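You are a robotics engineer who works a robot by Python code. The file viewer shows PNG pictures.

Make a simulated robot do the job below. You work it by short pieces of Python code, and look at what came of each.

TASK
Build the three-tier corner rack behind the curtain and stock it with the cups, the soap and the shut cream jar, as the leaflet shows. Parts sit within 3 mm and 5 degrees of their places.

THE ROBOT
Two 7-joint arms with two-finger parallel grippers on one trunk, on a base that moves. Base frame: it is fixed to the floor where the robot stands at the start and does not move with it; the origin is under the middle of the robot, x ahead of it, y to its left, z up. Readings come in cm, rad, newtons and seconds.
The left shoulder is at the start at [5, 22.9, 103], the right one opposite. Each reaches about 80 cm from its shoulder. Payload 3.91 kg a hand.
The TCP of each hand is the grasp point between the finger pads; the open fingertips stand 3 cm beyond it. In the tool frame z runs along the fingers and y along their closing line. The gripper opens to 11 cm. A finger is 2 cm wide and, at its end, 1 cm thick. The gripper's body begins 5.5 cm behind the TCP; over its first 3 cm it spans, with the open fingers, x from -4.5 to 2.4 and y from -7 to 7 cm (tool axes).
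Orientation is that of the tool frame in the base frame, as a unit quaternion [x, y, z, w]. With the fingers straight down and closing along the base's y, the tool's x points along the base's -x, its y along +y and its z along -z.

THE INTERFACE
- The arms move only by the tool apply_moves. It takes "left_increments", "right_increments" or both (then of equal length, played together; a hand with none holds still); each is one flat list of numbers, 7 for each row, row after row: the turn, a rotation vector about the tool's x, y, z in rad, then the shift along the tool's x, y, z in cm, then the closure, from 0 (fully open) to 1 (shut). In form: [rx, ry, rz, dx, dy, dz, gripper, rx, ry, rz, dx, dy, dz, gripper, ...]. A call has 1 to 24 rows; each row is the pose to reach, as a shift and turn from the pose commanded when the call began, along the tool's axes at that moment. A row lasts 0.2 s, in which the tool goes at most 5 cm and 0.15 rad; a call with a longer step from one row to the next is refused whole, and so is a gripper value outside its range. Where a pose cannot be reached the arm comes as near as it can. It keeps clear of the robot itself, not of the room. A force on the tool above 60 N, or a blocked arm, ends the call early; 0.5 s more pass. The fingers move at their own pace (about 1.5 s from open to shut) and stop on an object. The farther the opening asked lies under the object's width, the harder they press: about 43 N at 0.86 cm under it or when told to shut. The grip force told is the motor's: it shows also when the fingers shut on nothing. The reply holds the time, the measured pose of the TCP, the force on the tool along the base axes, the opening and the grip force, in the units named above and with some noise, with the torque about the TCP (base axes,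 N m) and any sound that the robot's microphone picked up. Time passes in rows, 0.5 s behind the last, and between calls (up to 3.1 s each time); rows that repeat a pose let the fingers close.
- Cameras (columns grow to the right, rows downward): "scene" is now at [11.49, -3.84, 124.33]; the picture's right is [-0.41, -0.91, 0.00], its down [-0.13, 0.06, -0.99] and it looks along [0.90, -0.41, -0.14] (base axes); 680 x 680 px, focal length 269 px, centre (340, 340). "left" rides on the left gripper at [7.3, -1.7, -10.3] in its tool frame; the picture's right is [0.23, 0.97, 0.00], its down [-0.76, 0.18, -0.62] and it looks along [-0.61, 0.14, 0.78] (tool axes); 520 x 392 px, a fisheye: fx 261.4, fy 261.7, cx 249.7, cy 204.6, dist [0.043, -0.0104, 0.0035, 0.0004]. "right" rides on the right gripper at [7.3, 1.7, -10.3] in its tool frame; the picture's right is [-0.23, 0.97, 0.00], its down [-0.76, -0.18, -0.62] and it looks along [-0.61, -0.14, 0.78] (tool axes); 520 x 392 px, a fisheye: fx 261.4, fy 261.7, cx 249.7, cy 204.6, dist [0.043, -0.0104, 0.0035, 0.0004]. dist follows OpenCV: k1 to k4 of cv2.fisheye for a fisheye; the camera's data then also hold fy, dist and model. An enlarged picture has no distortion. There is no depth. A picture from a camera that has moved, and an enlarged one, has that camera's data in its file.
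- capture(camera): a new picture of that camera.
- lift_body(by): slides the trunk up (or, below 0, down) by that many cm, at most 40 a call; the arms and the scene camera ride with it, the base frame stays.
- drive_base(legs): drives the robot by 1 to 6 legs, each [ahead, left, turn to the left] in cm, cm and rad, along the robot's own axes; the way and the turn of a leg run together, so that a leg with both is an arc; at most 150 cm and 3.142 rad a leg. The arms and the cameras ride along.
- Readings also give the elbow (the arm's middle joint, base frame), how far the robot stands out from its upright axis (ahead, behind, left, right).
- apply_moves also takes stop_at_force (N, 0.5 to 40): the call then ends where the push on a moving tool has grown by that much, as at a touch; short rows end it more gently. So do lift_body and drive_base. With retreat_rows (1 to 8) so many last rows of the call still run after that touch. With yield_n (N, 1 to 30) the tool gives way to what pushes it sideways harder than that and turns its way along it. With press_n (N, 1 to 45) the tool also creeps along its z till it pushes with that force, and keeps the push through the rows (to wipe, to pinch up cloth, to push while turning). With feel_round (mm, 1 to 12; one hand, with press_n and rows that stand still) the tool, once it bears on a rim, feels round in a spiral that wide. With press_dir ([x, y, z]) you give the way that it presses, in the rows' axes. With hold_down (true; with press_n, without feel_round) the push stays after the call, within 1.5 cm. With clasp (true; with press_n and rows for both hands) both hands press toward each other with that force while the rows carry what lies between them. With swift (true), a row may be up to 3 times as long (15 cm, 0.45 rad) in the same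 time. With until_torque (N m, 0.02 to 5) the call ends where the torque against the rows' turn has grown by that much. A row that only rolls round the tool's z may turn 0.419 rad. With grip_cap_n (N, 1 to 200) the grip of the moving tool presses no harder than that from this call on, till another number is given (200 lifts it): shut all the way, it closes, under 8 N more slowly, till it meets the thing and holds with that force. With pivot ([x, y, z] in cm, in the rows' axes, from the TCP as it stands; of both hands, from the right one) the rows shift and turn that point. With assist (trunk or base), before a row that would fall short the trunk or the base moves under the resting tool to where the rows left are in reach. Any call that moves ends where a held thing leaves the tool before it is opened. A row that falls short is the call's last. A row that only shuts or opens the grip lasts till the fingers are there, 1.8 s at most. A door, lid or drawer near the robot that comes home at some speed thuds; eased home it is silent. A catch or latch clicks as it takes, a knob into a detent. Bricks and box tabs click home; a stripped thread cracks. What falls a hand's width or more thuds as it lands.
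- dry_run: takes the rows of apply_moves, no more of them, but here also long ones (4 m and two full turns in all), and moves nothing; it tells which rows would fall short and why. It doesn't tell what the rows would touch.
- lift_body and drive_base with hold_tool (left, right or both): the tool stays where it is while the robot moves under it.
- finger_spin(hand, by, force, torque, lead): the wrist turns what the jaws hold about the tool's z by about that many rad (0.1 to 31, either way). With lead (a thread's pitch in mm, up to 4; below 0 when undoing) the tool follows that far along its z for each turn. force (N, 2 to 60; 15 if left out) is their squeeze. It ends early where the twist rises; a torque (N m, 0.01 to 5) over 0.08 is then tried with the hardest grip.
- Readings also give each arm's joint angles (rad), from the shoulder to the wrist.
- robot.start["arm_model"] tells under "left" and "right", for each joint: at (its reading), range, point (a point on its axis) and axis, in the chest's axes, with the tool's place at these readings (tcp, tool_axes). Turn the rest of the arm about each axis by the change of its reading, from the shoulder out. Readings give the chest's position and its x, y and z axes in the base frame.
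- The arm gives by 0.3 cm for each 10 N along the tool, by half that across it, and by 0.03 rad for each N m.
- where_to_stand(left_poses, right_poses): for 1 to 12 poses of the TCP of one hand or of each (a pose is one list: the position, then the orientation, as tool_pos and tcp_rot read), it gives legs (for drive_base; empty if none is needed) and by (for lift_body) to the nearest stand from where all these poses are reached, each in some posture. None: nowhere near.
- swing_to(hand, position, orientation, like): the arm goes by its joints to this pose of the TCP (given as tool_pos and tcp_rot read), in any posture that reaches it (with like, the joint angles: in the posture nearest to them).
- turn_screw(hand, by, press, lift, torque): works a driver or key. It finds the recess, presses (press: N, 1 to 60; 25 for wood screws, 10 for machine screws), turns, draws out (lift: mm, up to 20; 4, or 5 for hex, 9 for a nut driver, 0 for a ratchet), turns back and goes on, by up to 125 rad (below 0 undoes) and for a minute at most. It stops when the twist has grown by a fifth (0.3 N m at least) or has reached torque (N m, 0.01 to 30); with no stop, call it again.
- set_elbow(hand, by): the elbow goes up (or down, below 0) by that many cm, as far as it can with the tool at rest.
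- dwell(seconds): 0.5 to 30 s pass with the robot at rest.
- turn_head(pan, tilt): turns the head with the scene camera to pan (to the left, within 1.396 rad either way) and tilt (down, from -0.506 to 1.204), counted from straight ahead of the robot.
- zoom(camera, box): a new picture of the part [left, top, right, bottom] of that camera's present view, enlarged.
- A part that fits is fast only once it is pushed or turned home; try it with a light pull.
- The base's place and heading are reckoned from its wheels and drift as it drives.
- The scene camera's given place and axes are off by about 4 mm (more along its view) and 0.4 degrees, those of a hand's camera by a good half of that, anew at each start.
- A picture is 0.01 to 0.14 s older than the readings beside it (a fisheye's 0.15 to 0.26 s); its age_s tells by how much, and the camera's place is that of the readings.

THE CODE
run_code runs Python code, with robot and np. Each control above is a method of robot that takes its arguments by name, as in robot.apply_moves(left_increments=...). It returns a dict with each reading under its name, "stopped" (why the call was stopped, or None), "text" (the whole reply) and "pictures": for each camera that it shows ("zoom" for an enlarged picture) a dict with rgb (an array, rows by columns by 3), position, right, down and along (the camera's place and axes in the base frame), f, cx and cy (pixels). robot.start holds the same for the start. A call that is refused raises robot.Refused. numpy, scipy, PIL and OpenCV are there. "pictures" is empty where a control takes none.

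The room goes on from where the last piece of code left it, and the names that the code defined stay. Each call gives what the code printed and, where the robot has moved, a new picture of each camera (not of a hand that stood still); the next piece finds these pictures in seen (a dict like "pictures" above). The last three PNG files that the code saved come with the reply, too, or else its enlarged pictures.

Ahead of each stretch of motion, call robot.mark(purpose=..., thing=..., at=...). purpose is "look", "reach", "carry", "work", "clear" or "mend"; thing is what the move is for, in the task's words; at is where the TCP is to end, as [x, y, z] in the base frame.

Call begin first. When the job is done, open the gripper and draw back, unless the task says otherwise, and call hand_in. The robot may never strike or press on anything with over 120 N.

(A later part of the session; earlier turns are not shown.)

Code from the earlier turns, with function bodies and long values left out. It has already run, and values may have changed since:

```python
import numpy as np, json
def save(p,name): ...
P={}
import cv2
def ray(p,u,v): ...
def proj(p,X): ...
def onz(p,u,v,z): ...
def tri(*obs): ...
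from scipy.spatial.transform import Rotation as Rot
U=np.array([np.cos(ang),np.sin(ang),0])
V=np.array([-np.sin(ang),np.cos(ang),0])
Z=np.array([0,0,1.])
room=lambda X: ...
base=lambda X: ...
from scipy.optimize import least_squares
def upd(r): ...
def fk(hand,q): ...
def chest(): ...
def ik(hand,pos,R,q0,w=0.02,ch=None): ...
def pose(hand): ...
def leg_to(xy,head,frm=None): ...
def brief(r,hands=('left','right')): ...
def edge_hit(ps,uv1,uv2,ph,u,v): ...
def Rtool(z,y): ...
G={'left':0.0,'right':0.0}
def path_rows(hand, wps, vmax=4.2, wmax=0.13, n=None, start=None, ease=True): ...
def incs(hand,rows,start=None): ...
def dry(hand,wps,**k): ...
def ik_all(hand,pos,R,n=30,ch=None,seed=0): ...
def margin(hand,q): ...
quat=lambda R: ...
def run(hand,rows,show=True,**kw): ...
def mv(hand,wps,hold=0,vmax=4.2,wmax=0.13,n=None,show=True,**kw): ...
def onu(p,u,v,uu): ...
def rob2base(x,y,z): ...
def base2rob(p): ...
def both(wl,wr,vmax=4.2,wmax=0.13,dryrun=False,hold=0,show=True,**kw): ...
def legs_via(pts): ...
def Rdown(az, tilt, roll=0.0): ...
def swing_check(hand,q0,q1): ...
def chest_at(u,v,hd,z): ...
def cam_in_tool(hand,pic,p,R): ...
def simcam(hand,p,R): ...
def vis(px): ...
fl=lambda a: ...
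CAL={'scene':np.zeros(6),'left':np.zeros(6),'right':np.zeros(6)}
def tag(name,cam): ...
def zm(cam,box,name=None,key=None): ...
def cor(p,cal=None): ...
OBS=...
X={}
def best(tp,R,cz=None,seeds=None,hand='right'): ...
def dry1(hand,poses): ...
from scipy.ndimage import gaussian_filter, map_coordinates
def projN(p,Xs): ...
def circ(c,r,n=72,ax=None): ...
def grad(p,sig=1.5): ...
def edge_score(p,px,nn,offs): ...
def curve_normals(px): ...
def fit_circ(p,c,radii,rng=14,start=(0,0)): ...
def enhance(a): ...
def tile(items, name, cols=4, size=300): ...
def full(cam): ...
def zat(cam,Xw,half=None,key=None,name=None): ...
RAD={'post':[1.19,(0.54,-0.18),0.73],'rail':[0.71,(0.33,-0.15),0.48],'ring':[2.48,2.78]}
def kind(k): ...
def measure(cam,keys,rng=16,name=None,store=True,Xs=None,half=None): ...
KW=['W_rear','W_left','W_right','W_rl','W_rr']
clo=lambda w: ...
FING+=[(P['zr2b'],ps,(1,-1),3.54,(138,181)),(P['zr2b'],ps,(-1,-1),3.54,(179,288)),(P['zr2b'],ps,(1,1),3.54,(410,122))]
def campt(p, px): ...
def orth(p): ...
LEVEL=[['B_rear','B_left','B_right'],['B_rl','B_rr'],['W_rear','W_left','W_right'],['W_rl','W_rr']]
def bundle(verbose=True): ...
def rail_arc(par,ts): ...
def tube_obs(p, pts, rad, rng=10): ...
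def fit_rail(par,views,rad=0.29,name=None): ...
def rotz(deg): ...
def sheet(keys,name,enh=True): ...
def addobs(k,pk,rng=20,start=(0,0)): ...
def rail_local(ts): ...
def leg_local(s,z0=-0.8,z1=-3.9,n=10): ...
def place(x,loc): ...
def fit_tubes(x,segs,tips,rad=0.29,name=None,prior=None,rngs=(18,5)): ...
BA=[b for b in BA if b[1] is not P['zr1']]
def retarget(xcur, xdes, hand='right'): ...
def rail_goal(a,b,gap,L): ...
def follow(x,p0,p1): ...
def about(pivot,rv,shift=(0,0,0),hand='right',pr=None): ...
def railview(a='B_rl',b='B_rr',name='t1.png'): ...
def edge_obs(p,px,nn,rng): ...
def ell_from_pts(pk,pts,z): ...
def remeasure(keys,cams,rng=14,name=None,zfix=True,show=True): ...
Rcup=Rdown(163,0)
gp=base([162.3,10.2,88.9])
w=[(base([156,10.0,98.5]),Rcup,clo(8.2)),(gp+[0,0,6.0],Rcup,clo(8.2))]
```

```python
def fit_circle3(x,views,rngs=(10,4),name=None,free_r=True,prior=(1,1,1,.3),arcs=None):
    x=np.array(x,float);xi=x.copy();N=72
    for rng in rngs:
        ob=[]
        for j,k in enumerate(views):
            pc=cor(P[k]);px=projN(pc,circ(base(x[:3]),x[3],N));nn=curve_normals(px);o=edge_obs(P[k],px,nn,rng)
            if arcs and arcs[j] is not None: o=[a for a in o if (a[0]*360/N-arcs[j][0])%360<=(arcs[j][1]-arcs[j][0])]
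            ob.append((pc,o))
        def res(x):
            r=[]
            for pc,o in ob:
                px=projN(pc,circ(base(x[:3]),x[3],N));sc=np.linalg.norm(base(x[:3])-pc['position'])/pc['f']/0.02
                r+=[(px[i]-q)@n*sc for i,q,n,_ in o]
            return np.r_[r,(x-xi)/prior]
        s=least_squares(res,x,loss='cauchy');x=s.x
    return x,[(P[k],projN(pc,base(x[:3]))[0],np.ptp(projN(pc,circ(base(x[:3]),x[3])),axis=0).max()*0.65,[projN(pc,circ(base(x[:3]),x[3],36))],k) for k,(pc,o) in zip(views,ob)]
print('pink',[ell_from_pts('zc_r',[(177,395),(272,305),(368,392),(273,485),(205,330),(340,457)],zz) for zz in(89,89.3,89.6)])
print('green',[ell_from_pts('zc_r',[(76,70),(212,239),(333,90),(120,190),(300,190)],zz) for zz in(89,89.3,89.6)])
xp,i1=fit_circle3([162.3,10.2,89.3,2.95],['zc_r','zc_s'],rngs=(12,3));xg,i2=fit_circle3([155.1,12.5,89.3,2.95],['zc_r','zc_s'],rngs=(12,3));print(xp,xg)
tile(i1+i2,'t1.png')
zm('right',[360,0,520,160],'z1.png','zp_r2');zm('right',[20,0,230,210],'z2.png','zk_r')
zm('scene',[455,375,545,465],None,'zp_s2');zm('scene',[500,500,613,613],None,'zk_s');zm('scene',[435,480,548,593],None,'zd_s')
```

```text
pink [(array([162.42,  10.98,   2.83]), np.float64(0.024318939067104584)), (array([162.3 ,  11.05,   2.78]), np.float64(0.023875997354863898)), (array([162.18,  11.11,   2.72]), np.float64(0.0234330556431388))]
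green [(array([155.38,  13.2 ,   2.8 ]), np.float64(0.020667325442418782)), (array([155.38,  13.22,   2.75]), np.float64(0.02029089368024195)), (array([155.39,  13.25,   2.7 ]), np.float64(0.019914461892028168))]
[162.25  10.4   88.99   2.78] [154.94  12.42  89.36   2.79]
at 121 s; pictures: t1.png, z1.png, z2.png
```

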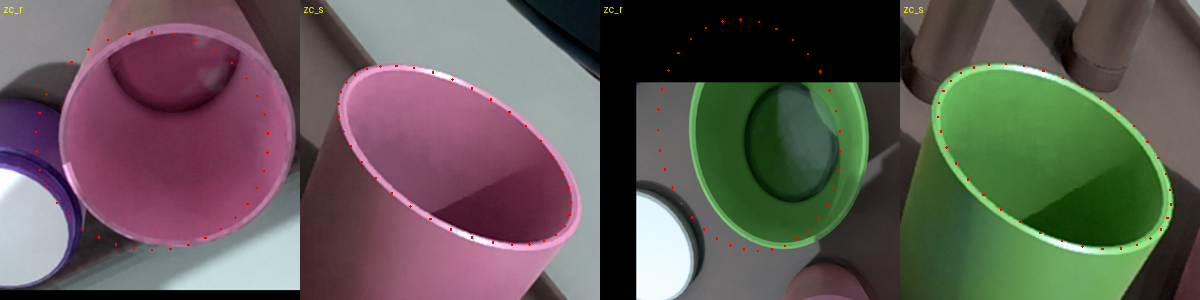

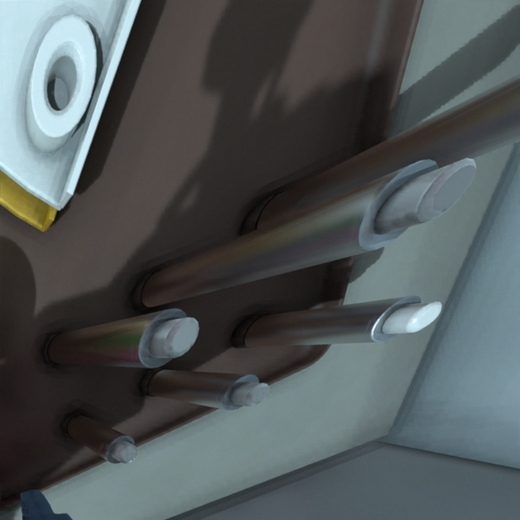

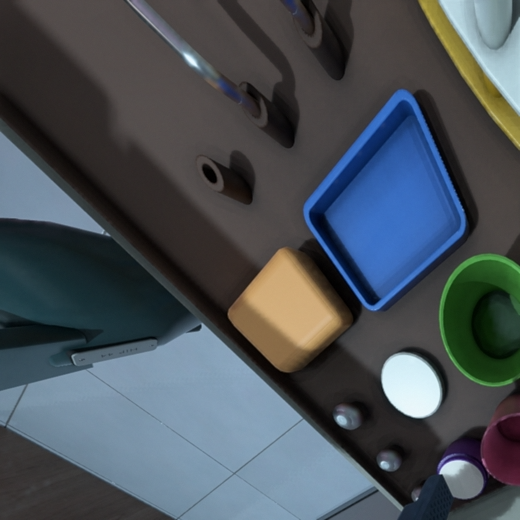

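```python
old=P['zc_r']
zm('right',[160,10,340,190],'z1.png','zc_r');zm('scene',[470,435,600,565],'z2.png','zc_s2')
print(old['position'],P['zc_r']['position'],old['along'],P['zc_r']['along'])
a=cv2.cvtColor(old['rgb'],cv2.COLOR_RGB2GRAY).astype(np.float32);b=cv2.cvtColor(P['zc_r']['rgb'],cv2.COLOR_RGB2GRAY).astype(np.float32)
print(cv2.phaseCorrelate(a[:350,:400],b[:350,:400]))
print(P['zc_s']['position'],P['zc_s2']['position'],P['zc_s']['along'].tolist(),P['zc_s2']['along'].tolist())
```

```text
[153.75 -27.97 105.26] [153.75 -27.97 105.26] [ 0.44 -0.44 -0.78] [ 0.44 -0.44 -0.78]
((-0.009095383734717188, 0.00937259607385954), 0.9555125261942545)
[106.35 -50.51 141.17] [106.34 -50.5  141.17] [0.3307, 0.8121, -0.4808] [0.3307, 0.812, -0.4808]
at 121 s; pictures: z1.png, z2.png
```

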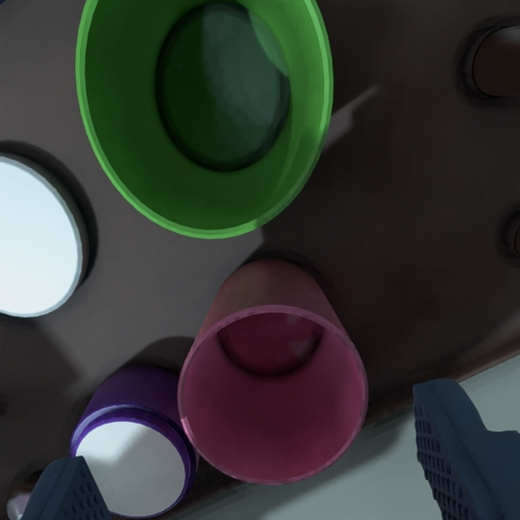

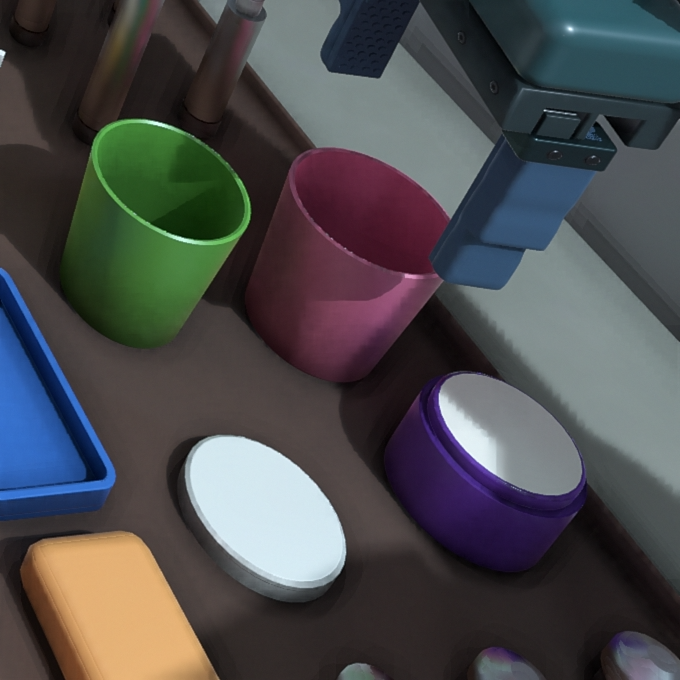

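```python
ITEMS=[]
def circ_obs(key,pk,pts,z,rng=2.5,arc=None,add=True):
    x,_=ell_from_pts(pk,pts,z)
    y,it=fit_circle3([x[0],x[1],z,x[2]],[pk],rngs=(rng,2),prior=(1,1,1e-3,.3),arcs=[arc]);ITEMS.append(it[0][:4]+(key+' '+pk,))
    c=projN(cor(P[pk]),base(y[:3]))[0];print(key,pk,y)
    X.setdefault(key,base(y[:3]))
    if add: BA.append((key,P[pk],c))
    return y
P['z16b'].setdefault('cam','scene')
circ_obs('pink','zc_r',[(177,395),(272,305),(368,392),(273,485),(205,330),(340,457)],88.5)
circ_obs('pink','zc_s',[(289,175),(330,148),(461,250),(418,279),(330,240),(420,180)],88.5)
circ_obs('green','zc_r',[(76,70),(212,239),(333,90),(120,190),(300,190)],88.5)
circ_obs('green','zc_s',[(92,148),(135,119),(251,207),(208,245),(135,212),(215,145)],88.5)
circ_obs('green','zf_r2',[(5,385),(100,297),(105,462),(30,440),(35,323),(165,440)],88.5)
circ_obs('lid','zc_s',[(186,472),(226,436),(345,545),(305,588),(235,555),(300,470)],81.7)
circ_obs('lid','zk_r',[(382,378),(404,353),(442,393),(421,417)],81.7)
circ_obs('jar','zc_s',[(438,400),(470,374),(582,470),(550,495),(480,465),(535,400)],84.7)
circ_obs('jar','zc_r',[(76,452),(125,420),(186,470),(140,516)],84.7)
tile(ITEMS,'t1.png',cols=5,size=260);ITEMS=[]
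it=addobs('W_right','zp_r2',rng=30);tile([it],'t2.png',cols=1)
save(P['zp_s2'],'t3.png')
```

```text
pink zc_r [162.62  10.89  88.5    2.91]
pink zc_s [162.78  10.62  88.5    2.92]
green zc_r [155.36  13.15  88.5    2.9 ]
green zc_s [155.48  12.9   88.5    2.93]
green zf_r2 [155.11  12.82  88.5    2.91]
lid zc_s [155.14   3.75  81.7    2.66]
lid zk_r [155.18   4.17  81.7    2.61]
jar zc_s [164.24   3.85  84.7    2.19]
jar zc_r [163.91   3.67  84.7    2.23]
at 121 s; pictures: t1.png, t2.png, t3.png
```

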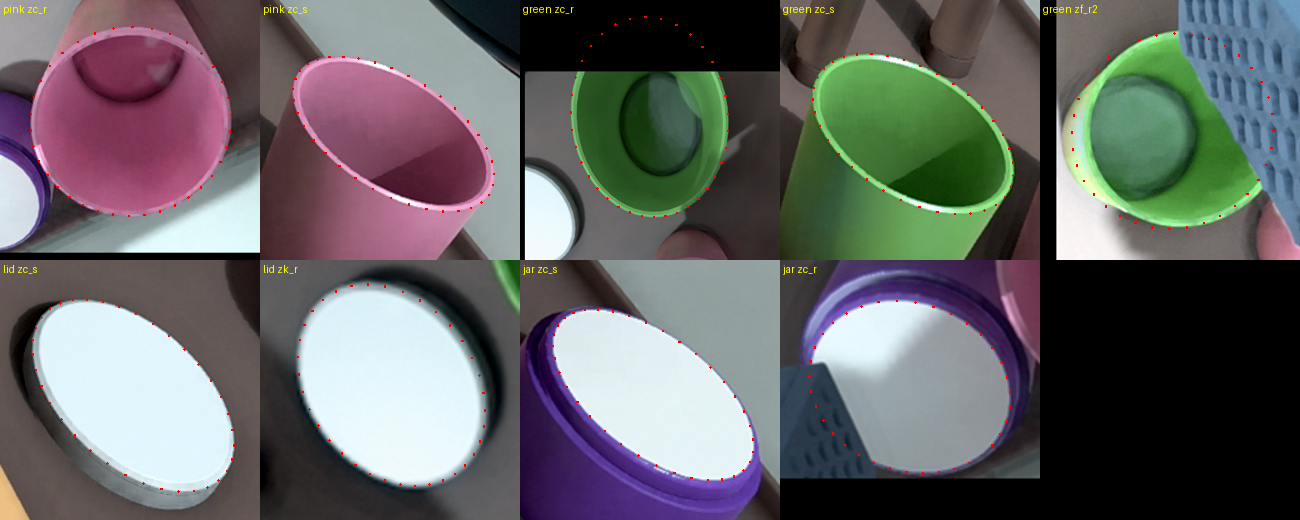

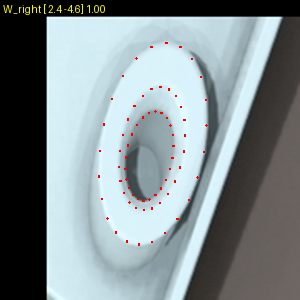

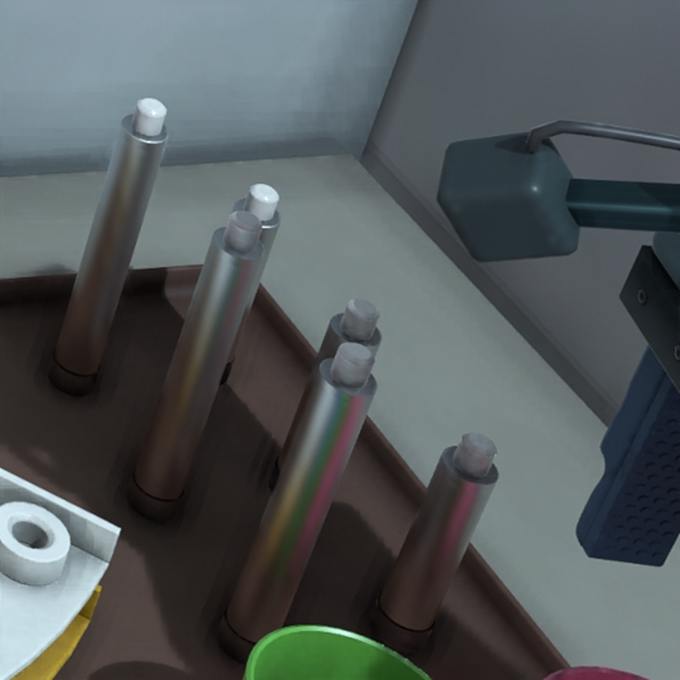

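```python
BA=[b for b in BA if not(b[0]=='green' and b[1] is P['zf_r2'])]
for pk,d in {'zp_s2':dict(L3=(151,106),L2=(245,218),L1=(354,351),S3=(264,192),S2=(362,307),S1=(478,441)),'zp_r2':dict(L2=(447,190),L1=(180,335),S3=(424,317),S2=(256,393),S1=(124,452)),'zp_r':dict(L3=(248,118),L2=(211,266),L1=(175,408),S3=(320,194),S2=(286,325),S1=(252,452))}.items():
    for k,px in d.items(): BA.append((k,P[pk],np.array(px,float)))
LEVEL+=[['pink','green'],['L1','L2','L3'],['S1','S2','S3']]
bundle()
```

```text
scene [ 0.5   0.03 -0.46] [ 0.   -0.34  0.21] sd [0.15 0.14 0.1 ] [0.13 0.1  0.06]
left [-0.16 -0.14 -0.35] [ 0.12 -0.07  0.01] sd [0.1  0.08 0.14] [0.12 0.13 0.12]
right [0.23 0.15 0.03] [-0.06  0.23 -0.16] sd [0.03 0.06 0.06] [0.08 0.04 0.04]
finger [0.92 0.08 2.72] cost 61.52829317297008 n 67
res [0.04 0.02 0.02 0.02 0.01 0.04 0.07 0.05 0.06 0.03 0.07 0.01 0.05 0.01
 0.03 0.05 0.07 0.08 0.07 0.04 0.01 0.01 0.01 0.01 0.01 0.05 0.03 0.02
 0.04 0.04 0.05 0.01 0.01 0.01 0.   0.03 0.01 0.07 0.06 0.05 0.06 0.01
 0.04 0.01 0.06 0.01 0.   0.01 0.   0.04 0.04 0.04 0.01 0.04 0.03 0.1
 0.   0.01 0.01 0.03 0.05 0.01 0.01 0.03 0.02 0.07 0.12 0.06 0.09 0.05
 0.08 0.11 0.1  0.11]
B_left [88.44  9.34 82.71] sd [0.05 0.04 0.08]
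B_rear [100.79  21.1   82.71] sd [0.05 0.04 0.07]
B_right [112.53   8.73  82.69] sd [0.05 0.03 0.07]
B_rl [92.29  5.63 83.71] sd [0.04 0.03 0.07]
B_rr [108.49   5.2   83.71] sd [0.05 0.03 0.07]
L1 [159.03  20.87  94.07] sd [0.04 0.04 0.1 ]
L2 [159.22  26.84  94.07] sd [0.05 0.06 0.1 ]
L3 [159.36  32.83  94.06] sd [0.06 0.07 0.1 ]
S1 [164.38  20.63  89.63] sd [0.06 0.04 0.11]
S2 [164.61  26.69  89.63] sd [0.07 0.06 0.11]
S3 [164.8   32.65  89.63] sd [0.07 0.08 0.11]
W_left [126.75  22.38  86.01] sd [0.04 0.04 0.06]
W_rear [138.99  34.16  85.99] sd [0.04 0.05 0.06]
W_right [150.83  21.91  85.98] sd [0.04 0.03 0.06]
W_rl [130.61  18.68  87.06] sd [0.03 0.03 0.06]
W_rr [146.71  18.36  87.06] sd [0.04 0.04 0.06]
green [155.54  13.03  88.2 ] sd [0.04 0.03 0.09]
jar [163.96   3.77  84.88] sd [0.04 0.05 0.09]
lid [155.37   3.94  81.23] sd [0.04 0.04 0.09]
pink [162.87  10.76  88.19] sd [0.04 0.03 0.09]
at 121 s; pictures: none, as the robot has not moved
```

```python
def bundle(verbose=True,sp=0.06,sr=0.0012):
    keys=sorted({b[0] for b in BA});ix={k:i for i,k in enumerate(keys)};cams=['scene','left','right'];views=[]
    def vid(p):
        for i,(c,o,a) in enumerate(views):
            if c==p['cam'] and np.linalg.norm(o-p['position'])<0.12 and np.linalg.norm(a-p['along'])<0.002: return i
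        views.append((p['cam'],np.array(p['position']),np.array(p['along'])));return len(views)-1
    ob=[(ix[k],cams.index(p['cam']),np.array(p['position'],float),orth(p),campt(p,px),vid(p),0.02 if k[0] in 'BWY' else 0.04) for k,p,px in BA]
    fo=[(cams.index(p['cam']),np.array(p['position'],float),orth(p),campt(p,px),tp,tR,sx,sy,w) for p,(tp,tR),(sx,sy),w,px in FING]
    nk=3*len(keys);nv=len(views)
    x0=np.r_[np.concatenate([CAL[c] for c in cams]),[1.0,0.05,3.0],np.concatenate([X[k] for k in keys]),np.zeros(6*nv)]
    def res(x,raw=False):
        cal=x[:18].reshape(3,6);fg=x[18:21];pts=x[21:21+nk].reshape(-1,3);vw=x[21+nk:].reshape(-1,6);r=[];rw=[]
        Rs=Rot.from_rotvec(cal[:,3:]).as_matrix();Rv=Rot.from_rotvec(vw[:,3:]).as_matrix()
        for i,ci,o,M,d,vi,sg in ob:
            v=Rv[vi].T@(Rs[ci].T@(M.T@(pts[i]-o)-cal[ci,:3])-vw[vi,:3]);e=v/(v@d)*np.linalg.norm(v)-d*np.linalg.norm(v);rw.append(np.linalg.norm(e));r+=list(e/np.hypot(sg,0.0003*np.linalg.norm(v)))
        for ci,o,M,d,tp,tR,sx,sy,w in fo:
            pt=tp+tR@np.array([sx*fg[0],sy*(w/2+fg[1]),fg[2]]);v=Rs[ci].T@(M.T@(pt-o)-cal[ci,:3]);e=np.cross(v,d);rw.append(np.linalg.norm(e));r+=list(e/0.05)
        if raw: return rw
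        r+=list(cal[0,:3]/[0.3,0.3,0.5])+list(cal[0,3:]/0.006)
        for c in cal[1:]: r+=list(c[:3]/[0.18,0.18,0.3])+list(c[3:]/0.0035)
        r+=list((fg-[1.0,0.05,3.0])/[0.1,0.08,0.1])
        for (c,_,_),w in zip(views,vw):
            k=1 if c=='right' else 0.4
            r+=list(w[:3]/sp/k)+list(w[3:]/sr/k)
        for g in LEVEL:
            g=[k for k in g if k in ix]
            for k in g[1:]: r.append((pts[ix[k],2]-pts[ix[g[0]],2])/0.03)
        return np.array(r)
    s=least_squares(res,x0,loss='soft_l1',f_scale=2.0,x_scale='jac',max_nfev=25)
    for i,c in enumerate(cams): CAL[c]=s.x[6*i:6*i+6].copy()
    for k in keys: X[k]=s.x[21+3*ix[k]:24+3*ix[k]].copy()
    if verbose:
        sd=np.sqrt(np.diag(np.linalg.inv(s.jac.T@s.jac)))
        for i,c in enumerate(cams): print(c,CAL[c][:3],np.degrees(CAL[c][3:]),'sd',sd[6*i:6*i+3],np.degrees(sd[6*i+3:6*i+6]))
        print('finger',s.x[18:21],'cost',s.cost,'n',len(ob));print('res',np.array(res(s.x,True)))
        for (c,o,a),w in zip(views,s.x[21+nk:].reshape(-1,6)): print(c,room(o),w[:3],np.degrees(w[3:]))
        for k in keys: print(k,room(X[k]),'sd',sd[21+3*ix[k]:24+3*ix[k]])
bundle()
```

```text
scene [ 0.36  0.07 -0.42] [-0.01 -0.31  0.13] sd [0.14 0.16 0.12] [0.12 0.1  0.08]
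left [-0.21 -0.13 -0.27] [ 0.1  -0.05  0.03] sd [0.12 0.1  0.15] [0.11 0.12 0.11]
right [0.25 0.04 0.01] [-0.08  0.14 -0.17] sd [0.03 0.06 0.1 ] [0.09 0.08 0.08]
finger [0.93 0.13 2.93] cost 32.59083333783657 n 67
res [0.02 0.   0.   0.01 0.02 0.02 0.01 0.   0.01 0.02 0.01 0.02 0.01 0.01
 0.03 0.   0.01 0.04 0.01 0.02 0.   0.01 0.   0.01 0.   0.01 0.01 0.01
 0.01 0.01 0.01 0.01 0.   0.01 0.01 0.01 0.01 0.01 0.01 0.01 0.01 0.01
 0.01 0.02 0.02 0.01 0.01 0.02 0.02 0.02 0.03 0.03 0.01 0.03 0.02 0.06
 0.01 0.01 0.02 0.03 0.11 0.02 0.03 0.02 0.   0.03 0.06 0.04 0.07 0.06
 0.07 0.08 0.08 0.13]
scene [115.98 -20.24 140.92] [0. 0. 0.] [-0.   -0.01  0.  ]
right [146.03   9.71 130.74] [0.01 0.01 0.06] [-0.05  0.05 -0.03]
left [ 67.28  -1.69 103.98] [-0. -0. -0.] [ 0. -0.  0.]
right [125.73   2.55 105.32] [ 0.01 -0.04 -0.01] [ 0.04  0.   -0.02]
right [ 93.36   6.04 101.93] [-0.02  0.05  0.06] [-0.05 -0.05  0.02]
scene [115.97 -20.25 141.05] [-0.  0. -0.] [0. 0. 0.]
right [116.53  14.24 110.09] [ 0.01 -0.04 -0.08] [0.04 0.02 0.04]
right [155.63  14.14 105.26] [-0.01  0.09 -0.03] [-0. -0. -0.]
scene [115.98 -20.25 141.17] [ 0. -0.  0.] [ 0. -0. -0.]
B_left [88.41  9.32 82.68] sd [0.09 0.07 0.11]
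B_rear [100.76  21.05  82.67] sd [0.07 0.07 0.11]
B_right [112.49   8.7   82.65] sd [0.06 0.06 0.11]
B_rl [92.27  5.61 83.68] sd [0.08 0.07 0.11]
B_rr [108.44   5.19  83.67] sd [0.07 0.06 0.11]
L1 [159.02  20.94  94.  ] sd [0.08 0.07 0.14]
L2 [159.2   26.93  94.  ] sd [0.08 0.09 0.14]
L3 [159.32  32.9   93.99] sd [0.1  0.1  0.14]
S1 [164.43  20.72  89.57] sd [0.1  0.07 0.15]
S2 [164.61  26.75  89.56] sd [0.1  0.09 0.15]
S3 [164.78  32.71  89.56] sd [0.11 0.1  0.15]
W_left [126.65  22.51  85.86] sd [0.05 0.06 0.11]
W_rear [138.95  34.3   85.85] sd [0.06 0.07 0.11]
W_right [150.76  22.    85.85] sd [0.06 0.06 0.11]
W_rl [130.53  18.81  86.87] sd [0.05 0.06 0.11]
W_rr [146.69  18.46  86.88] sd [0.06 0.06 0.11]
green [155.5   13.03  88.21] sd [0.07 0.07 0.14]
jar [163.89   3.78  84.93] sd [0.08 0.08 0.14]
lid [155.3    3.94  81.26] sd [0.07 0.07 0.14]
pink [162.82  10.76  88.21] sd [0.08 0.07 0.14]
at 121 s; pictures: none, as the robot has not moved
```

```python
for k in('B_cl','B_cr'): X[k]=tri(*[(cor(P[n]),u,v) for n,u,v in OBS[k]])[0];print(k,room(X[k]))
def plate_frame(a,b,c):
    m=(X[a]+X[b])/2;ex=X[b]-X[a];ex[2]=0;ex/=np.linalg.norm(ex);return m,ex,np.cross(Z,ex)
m,ex,ey=plate_frame('B_left','B_right','B_rear')
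for k in('B_rear','B_rl','B_rr','B_cl','B_cr'): print(k,(X[k]-m)@ex,(X[k]-m)@ey)
gp=X['pink']+[0,0,0.5]
rows=path_rows('right',[(gp,Rcup,clo(7.6))],vmax=2.6)
rows+=[rows[-1],(gp,Rcup,1.0)]
r=run('right',rows,grip_cap_n=14)
zm('right',[150,60,350,260],'z1.png','zc_r2')
```

```text
B_cl [96.83 10.91 82.08]
B_cr [104.07  10.8   82.05]
B_rear 0.0068163050466848625 12.043858488432791
B_rl -8.090207755583975 -3.6051058358324273
B_rr 8.08513346846514 -3.616277161680709
B_cl -3.6708066713002188 1.810701113022813
B_cr 3.5786376006077583 1.8826622961003043
t 124.1 stopped: None | base [101.99, -61.73, 1.285] chest z 123.25
  right pos [159.71, -33.12, 88.7] room [162.75  10.77  88.7 ] q [0.28, 0.96, -0.002, -0.001] F [-0.1, -0.2, -0.3] T [0.0, 0.02, -0.02] w 5.69 gf 12.6 
     j [0.949, 1.22, -1.246, 1.443, -1.742, 1.286, -1.077] elbow [166.77 -17.56 116.49]
  >> right joints allow a turn about the tool's z of: [4.014, -1.92]
at 124 s; pictures: scene, right, z1.png
```

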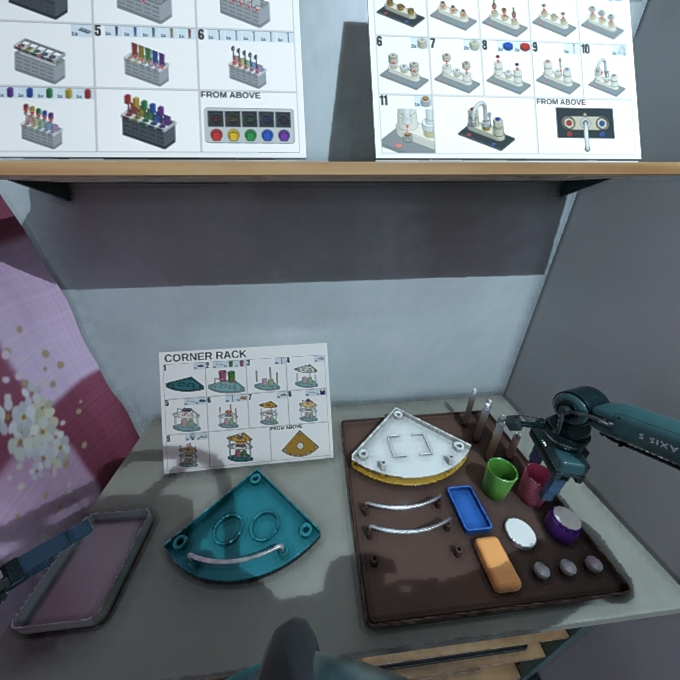

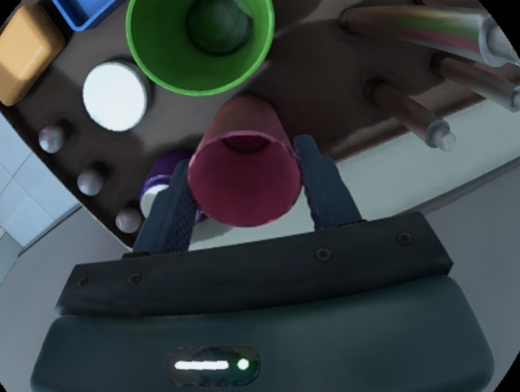

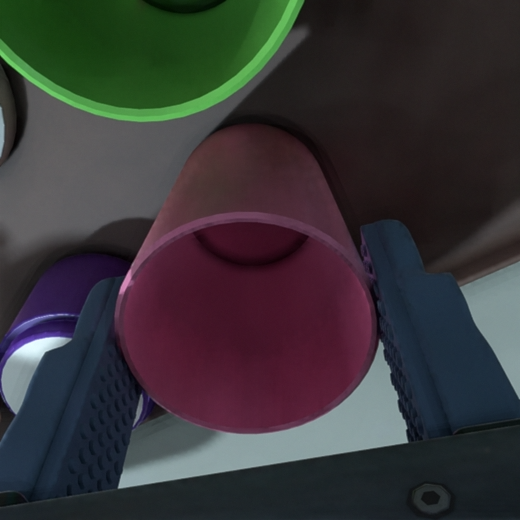

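```python
zm('right',[25,50,175,240],None,'zk_r2')
X['B_cl']=m-3.62*ex+1.85*ey;X['B_cl'][2]=82.07;X['B_cr']=m+3.62*ex+1.85*ey;X['B_cr'][2]=82.07
p,R=pose('right');offp=R.T@(X['pink']-p);print(offp)
Rp=Rdown(165,0)
hov=X['B_cl'].copy();hov[2]=91.3
robot.mark(purpose="carry", thing="pink cup", at=fl(hov-[0,0,1.3]))
w=[(p+[0,0,9.6],Rcup),(base([145,10.5,99.5]),Rcup),(hov+8*U+[0,0,4],Rp),(hov,Rp)]
dry('right',w)
r=mv('right',w)
full('left');full('scene');zat('left',X['B_cl']+Z,55,'zl1');zat('scene',X['B_cl']+Z*2,45,'zs1');zm('right',[150,50,350,250],None,'zr1')
def ov(pk,curves):
    return (P[pk],np.array(P[pk]['rgb'].shape[:2])/2,P[pk]['rgb'].shape[0]/2,[projN(cor(P[pk]),c) for c in curves],pk)
p,R=pose('right');cv=[circ(p-0.5*Z,2.9,36),circ(p-8.5*Z,2.3,36),circ(X['B_cl'],2.82,36)]
tile([ov(k,cv) for k in('zl1','zs1','zr1')],'t1.png',cols=3,size=520)
```

```text
[-0.07  0.02  0.49]
right 20 every row is in reach
t 128.6 stopped: None | base [101.99, -61.73, 1.285] chest z 123.29
  right pos [96.25, -15.5, 91.24] room [96.89 10.79 91.24] q [0.26, 0.966, 0.002, 0.001] F [-0.2, 0.4, -0.9] T [-0.01, -0.03, 0.0] w 5.69 gf 12.1 
     j [1.194, -0.407, -1.492, 0.815, -1.984, 1.497, -0.108] elbow [124.13  -1.55 113.42]
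  >> right joints allow a turn about the tool's z of: [2.967, -2.793]
at 129 s; pictures: scene, right, t1.png
```

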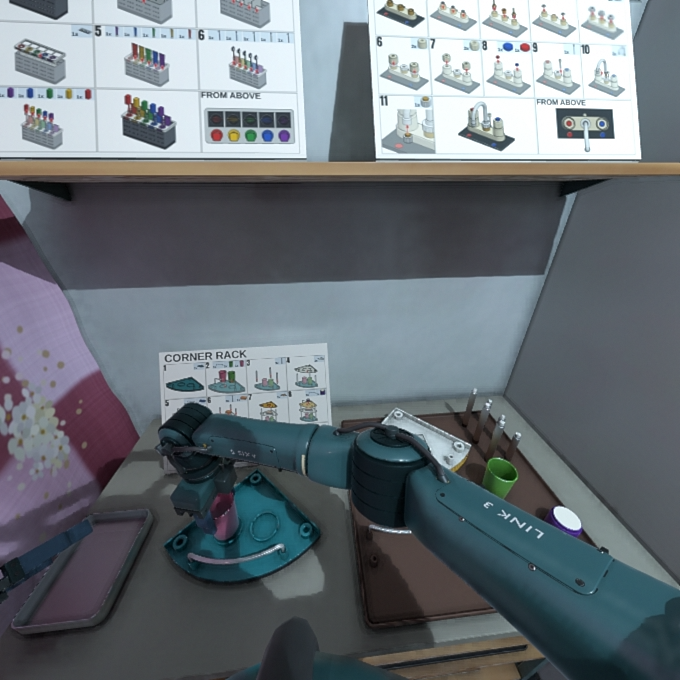

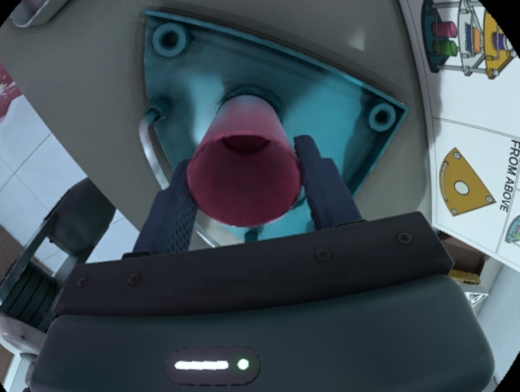

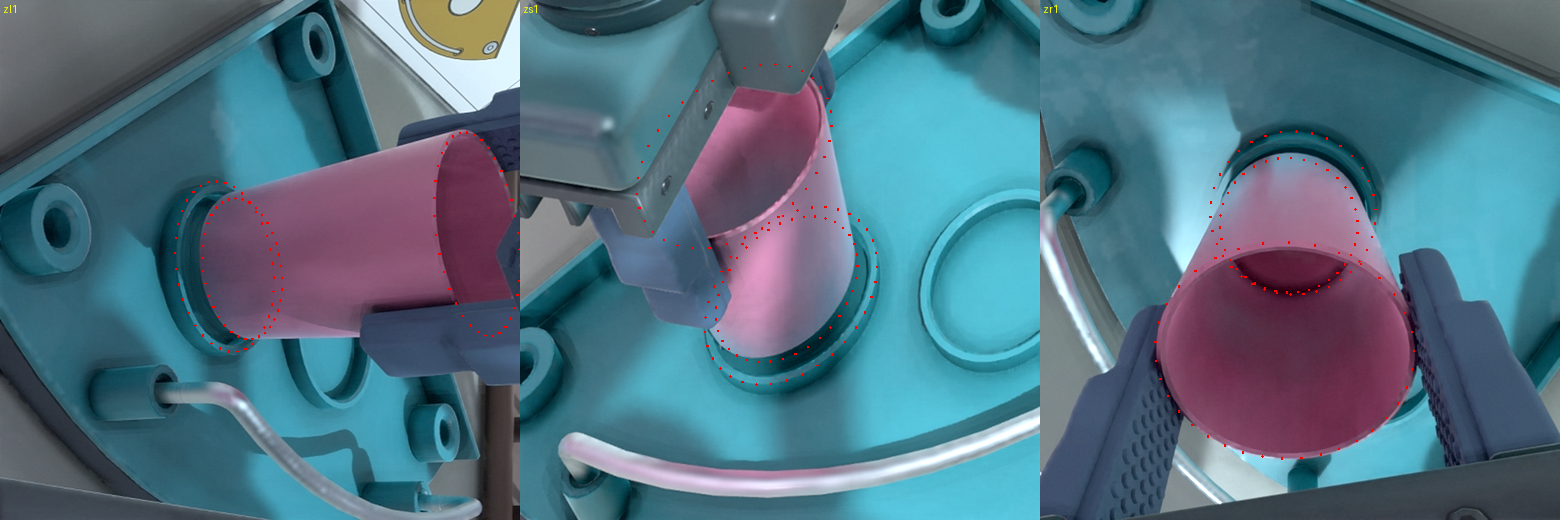

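```python
p,R=pose('right')
t=p+0.06*V
rows=[(t-[0,0,d],R,1.0) for d in (0.4,0.8,1.05,1.25,1.45,1.65)]
r=run('right',rows,stop_at_force=4)
full('left');zat('left',X['B_cl']+Z,43,'zl1');sheet(['zl1'],'t1.png')
```

```text
t 129.8 stopped: stopped in row 3 (right hand): the force on the tool changed by as much as was asked; the commanded pose now lies on the row's line, as far along as the tool got | base [101.99, -61.73, 1.285] chest z 123.23
  right pos [96.38, -15.45, 90.44] room [97.   10.87 90.44] q [0.265, 0.964, 0.002, 0.0] F [0.0, -0.9, 0.9] T [-0.05, -0.03, -0.01] w 5.69 gf 12.3 
     j [1.201, -0.408, -1.532, 0.799, -1.95, 1.466, -0.101] elbow [124.25  -1.43 113.21]
  >> right joints allow a turn about the tool's z of: [2.967, -2.793]
  >> stopped in row 3 (right hand): the force on the tool changed by as much as was asked; the commanded pose now lies on the row's line, as far along as the tool got
at 130 s; pictures: scene, right, t1.png
```

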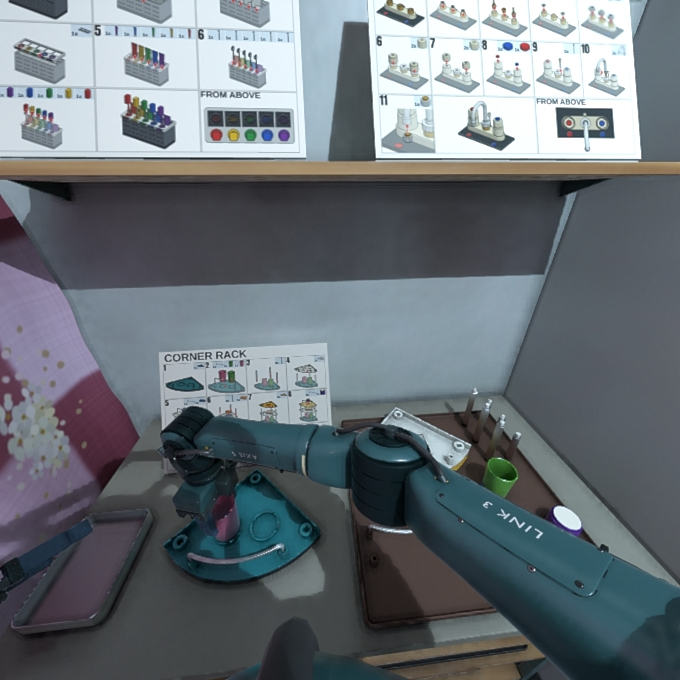

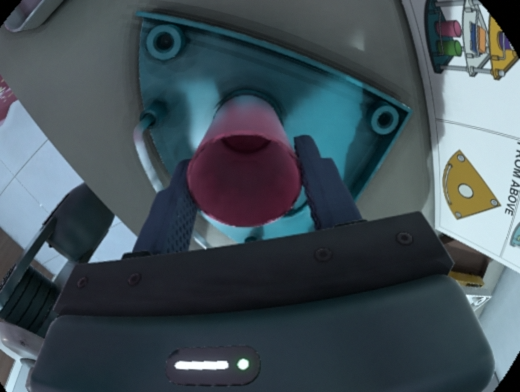

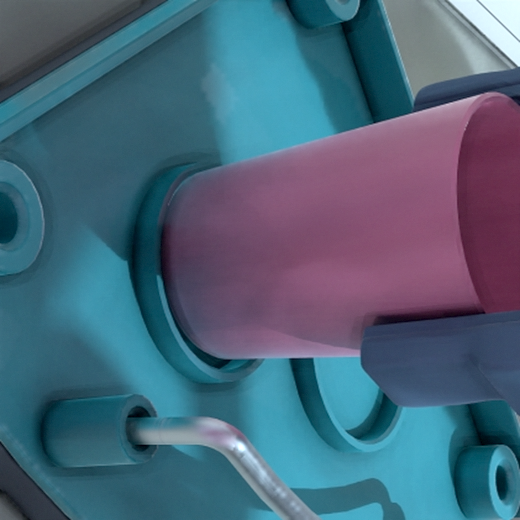

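```python
full('scene');full('right');zat('scene',X['B_cl'],24,'zs1');zat('right',X['B_cl']+base([-1.5,0.3,0]),50,'zr1')
p,R=pose('right');c=X['B_cl'].copy();c[2]=81.95
cv=[circ(c,2.3,36),circ(X['B_cl'],2.82,36)]
tile([ov(k,cv) for k in('zl1','zs1','zr1')],'t1.png',cols=3,size=600)
```

```text
at 130 s; pictures: t1.png
```

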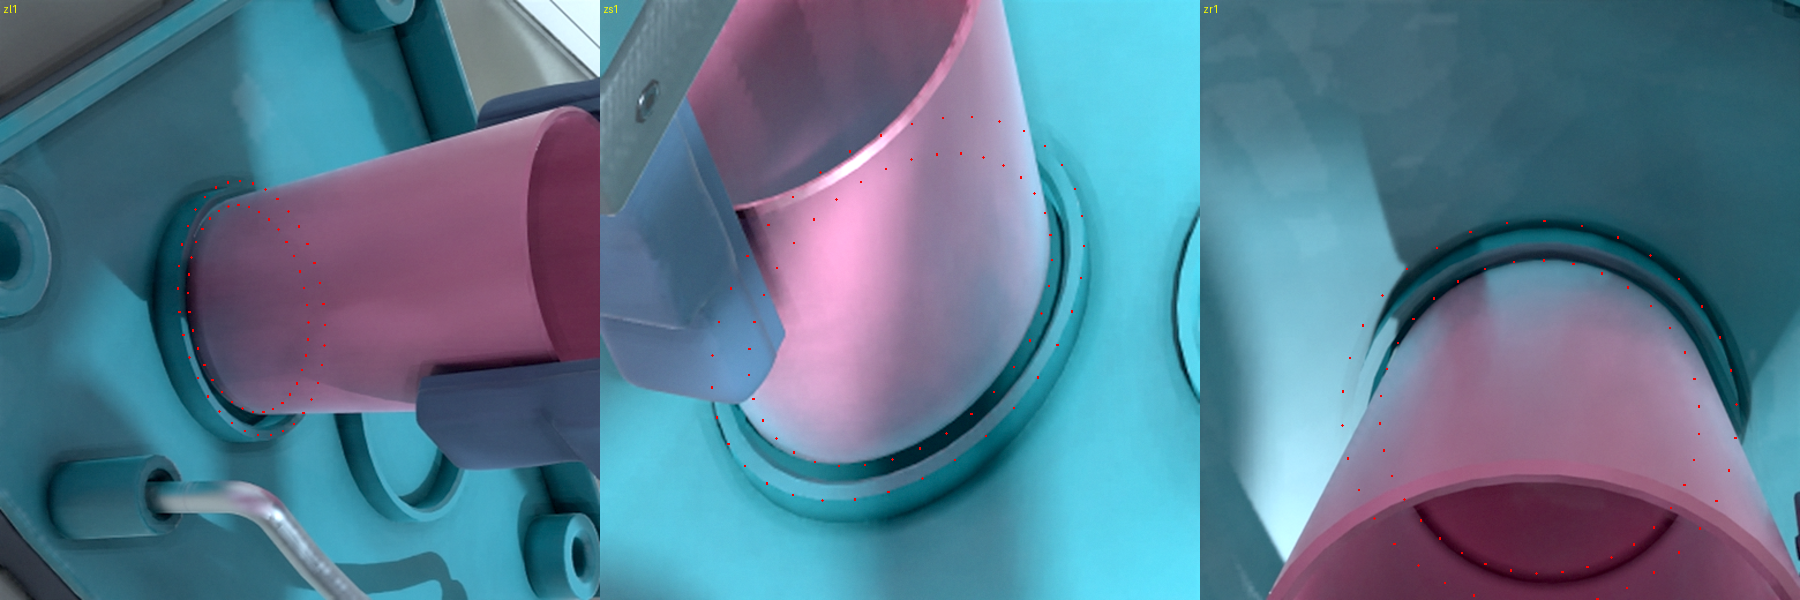

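```python
p,R=pose('right')
t=p-0.15*V
rows=[(t+[0,0,0.03],R,1.0)]+[(t-[0,0,d],R,1.0) for d in (0.1,0.3,0.5,0.7,0.85)]
r=run('right',rows,stop_at_force=5)
for c in('scene','left','right'):full(c)
zat('left',X['B_cl']+Z,43,'zl1');zat('scene',X['B_cl'],24,'zs1');zat('right',X['B_cl']+base([-1.5,0.3,0]),50,'zr1')
tile([ov(k,[]) for k in('zl1','zs1','zr1')],'t1.png',cols=3,size=500)
```

```text
t 131.4 stopped: stopped in row 6 (right hand): the force on the tool changed by as much as was asked; the commanded pose now lies on the row's line, as far along as the tool got | base [101.99, -61.73, 1.285] chest z 123.28
  right pos [96.36, -15.59, 89.9] room [97.02 10.73 89.9 ] q [0.265, 0.964, 0.003, 0.0] F [-0.8, -0.2, 1.5] T [-0.02, 0.0, -0.02] w 5.69 gf 12.5 
     j [1.208, -0.41, -1.571, 0.792, -1.916, 1.44, -0.096] elbow [123.94  -1.63 113.22]
  >> right joints allow a turn about the tool's z of: [2.967, -2.793]
  >> stopped in row 6 (right hand): the force on the tool changed by as much as was asked; the commanded pose now lies on the row's line, as far along as the tool got
at 131 s; pictures: scene, right, t1.png
```

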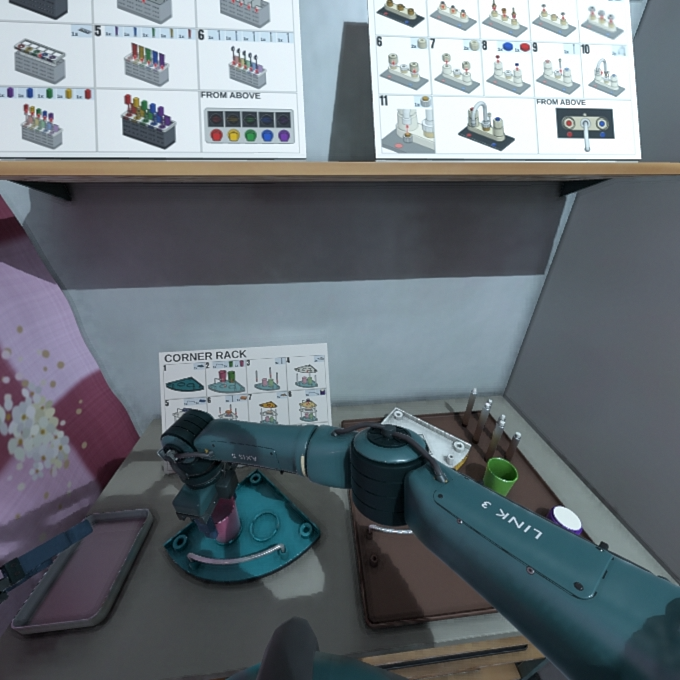

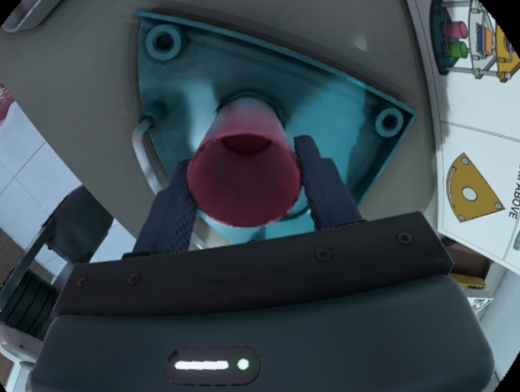

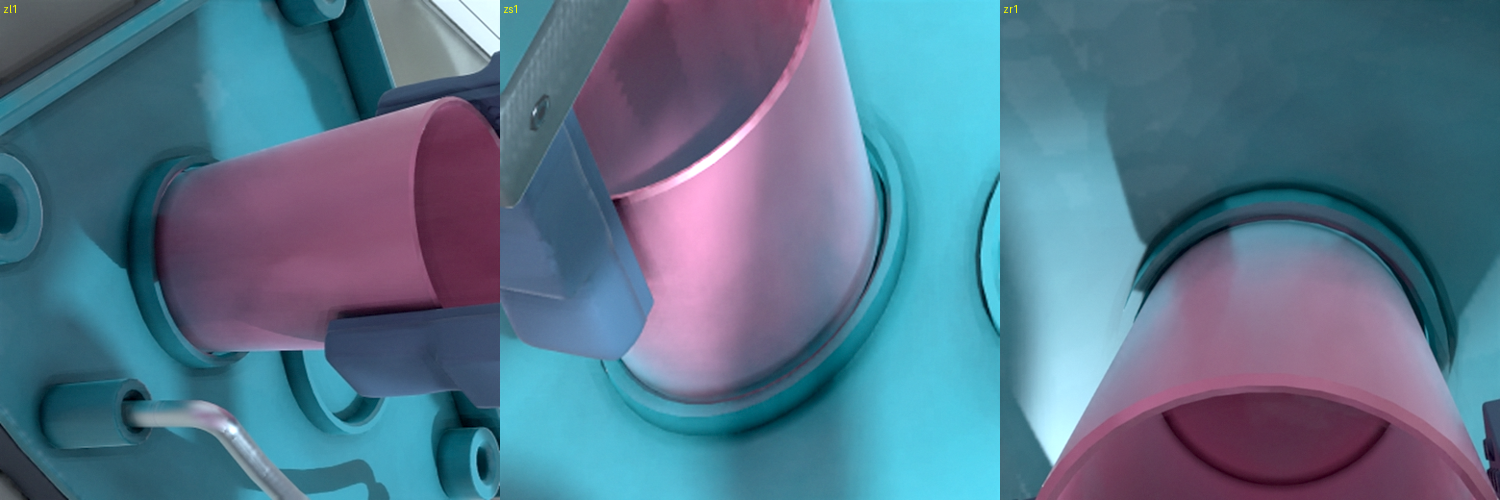

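```python
p,R=pose('right')
robot.mark(purpose="clear", thing="pink cup", at=fl(p+[0,0,6]))
rows=[(p+[0,0,0.03],R,clo(7.8))];G['right']=clo(7.8)
rows+=path_rows('right',[(p+[0,0,5.5]+0.3*U,R,clo(7.8))],vmax=3,ease=False)
gp=X['green']+[0,0,0.5]
rows+=path_rows('right',[(base([112,11,97.5]),Rcup,clo(7.8)),(gp+[0,0,7.5]-5*U,Rcup),(gp+[0,0,4.5],Rcup)],start=rows[-1][:2])
r=run('right',rows)
robot.mark(purpose="reach", thing="green cup", at=fl(gp))
rows=path_rows('right',[(gp,Rcup,clo(7.6))],vmax=2.4);rows+=[rows[-1],(gp,Rcup,1.0)]
r=run('right',rows,grip_cap_n=14)
```

```text
t 136.0 stopped: None | base [101.99, -61.73, 1.285] chest z 123.38
  right pos [153.58, -28.85, 93.43] room [155.7   13.24  93.43] q [0.28, 0.96, -0.002, 0.0] F [0.1, -0.3, 0.0] T [-0.01, -0.01, 0.0] w 7.8 gf 0.1 
     j [1.168, 1.147, -1.379, 1.569, -1.731, 1.398, -0.869] elbow [165.46 -14.64 118.01]
  >> right joints allow a turn about the tool's z of: [3.84, -2.094]
t 139.3 stopped: None | base [101.99, -61.73, 1.285] chest z 123.38
  right pos [153.18, -28.97, 88.7] room [155.35  13.02  88.7 ] q [0.281, 0.96, 0.003, -0.001] F [-0.2, -0.3, 0.7] T [-0.03, -0.03, 0.01] w 5.73 gf 11.9 
     j [1.082, 1.112, -1.405, 1.525, -1.777, 1.283, -0.864] elbow [164.85 -14.37 116.49]
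  >> right joints allow a turn about the tool's z of: [3.84, -2.094]
at 139 s; pictures: scene, right
```

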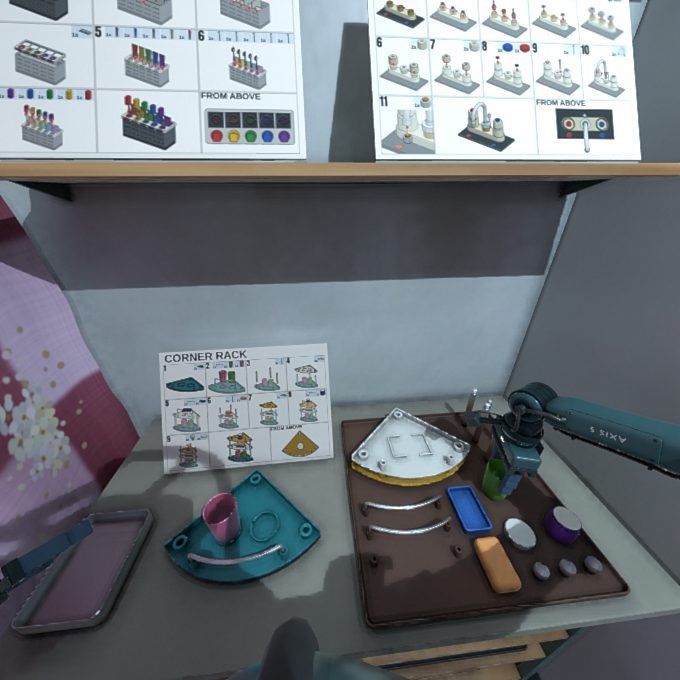

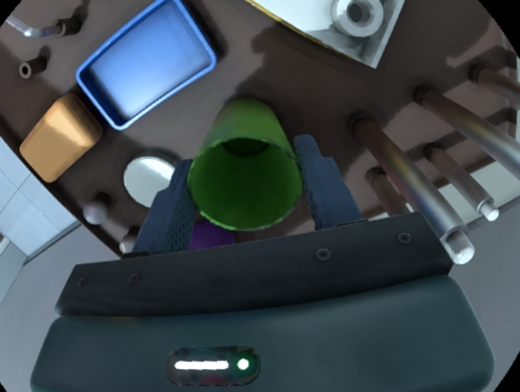

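```python
zm('right',[60,0,220,160],None,'zd_r');zm('right',[0,70,140,210],None,'zso_r')
p,R=pose('right')
hov=X['B_cr']+0.05*U-0.1*V;hov[2]=91.0
robot.mark(purpose="carry", thing="green cup", at=fl(hov-[0,0,1.1]))
w=[(p+[0,0,6.5]-0.5*U,Rcup),(base([140,11.5,97.5]),Rcup),(hov+7*U+[0,0,3.5],Rp),(hov,Rp)]
r=mv('right',w)
def cupview(k,zb):
    for c in('scene','left','right'):full(c)
    zat('left',X[k]+Z,43,'zl1');zat('scene',X[k],24,'zs1');zat('right',X[k]+base([-1.5,0.3,0]),50,'zr1')
    c=X[k].copy();c[2]=zb;cv=[circ(c,2.37,36),circ(X[k],2.8,36)]
    tile([ov(k,cv) for k in('zl1','zs1','zr1')],'t1.png',cols=3,size=600)
cupview('B_cr',pose('right')[0][2]-8.5)
```

```text
t 143.0 stopped: None | base [101.99, -61.73, 1.285] chest z 123.4
  right pos [103.26, -17.73, 90.7] room [104.24  10.51  90.7 ] q [0.261, 0.965, -0.002, 0.001] F [-0.4, 0.1, -0.2] T [0.02, -0.02, 0.01] w 5.73 gf 11.4 
     j [1.206, -0.124, -1.546, 1.19, -1.93, 1.504, -0.007] elbow [132.36   0.99 112.72]
  >> right joints allow a turn about the tool's z of: [3.316, -2.967]
at 143 s; pictures: scene, right, t1.png
```

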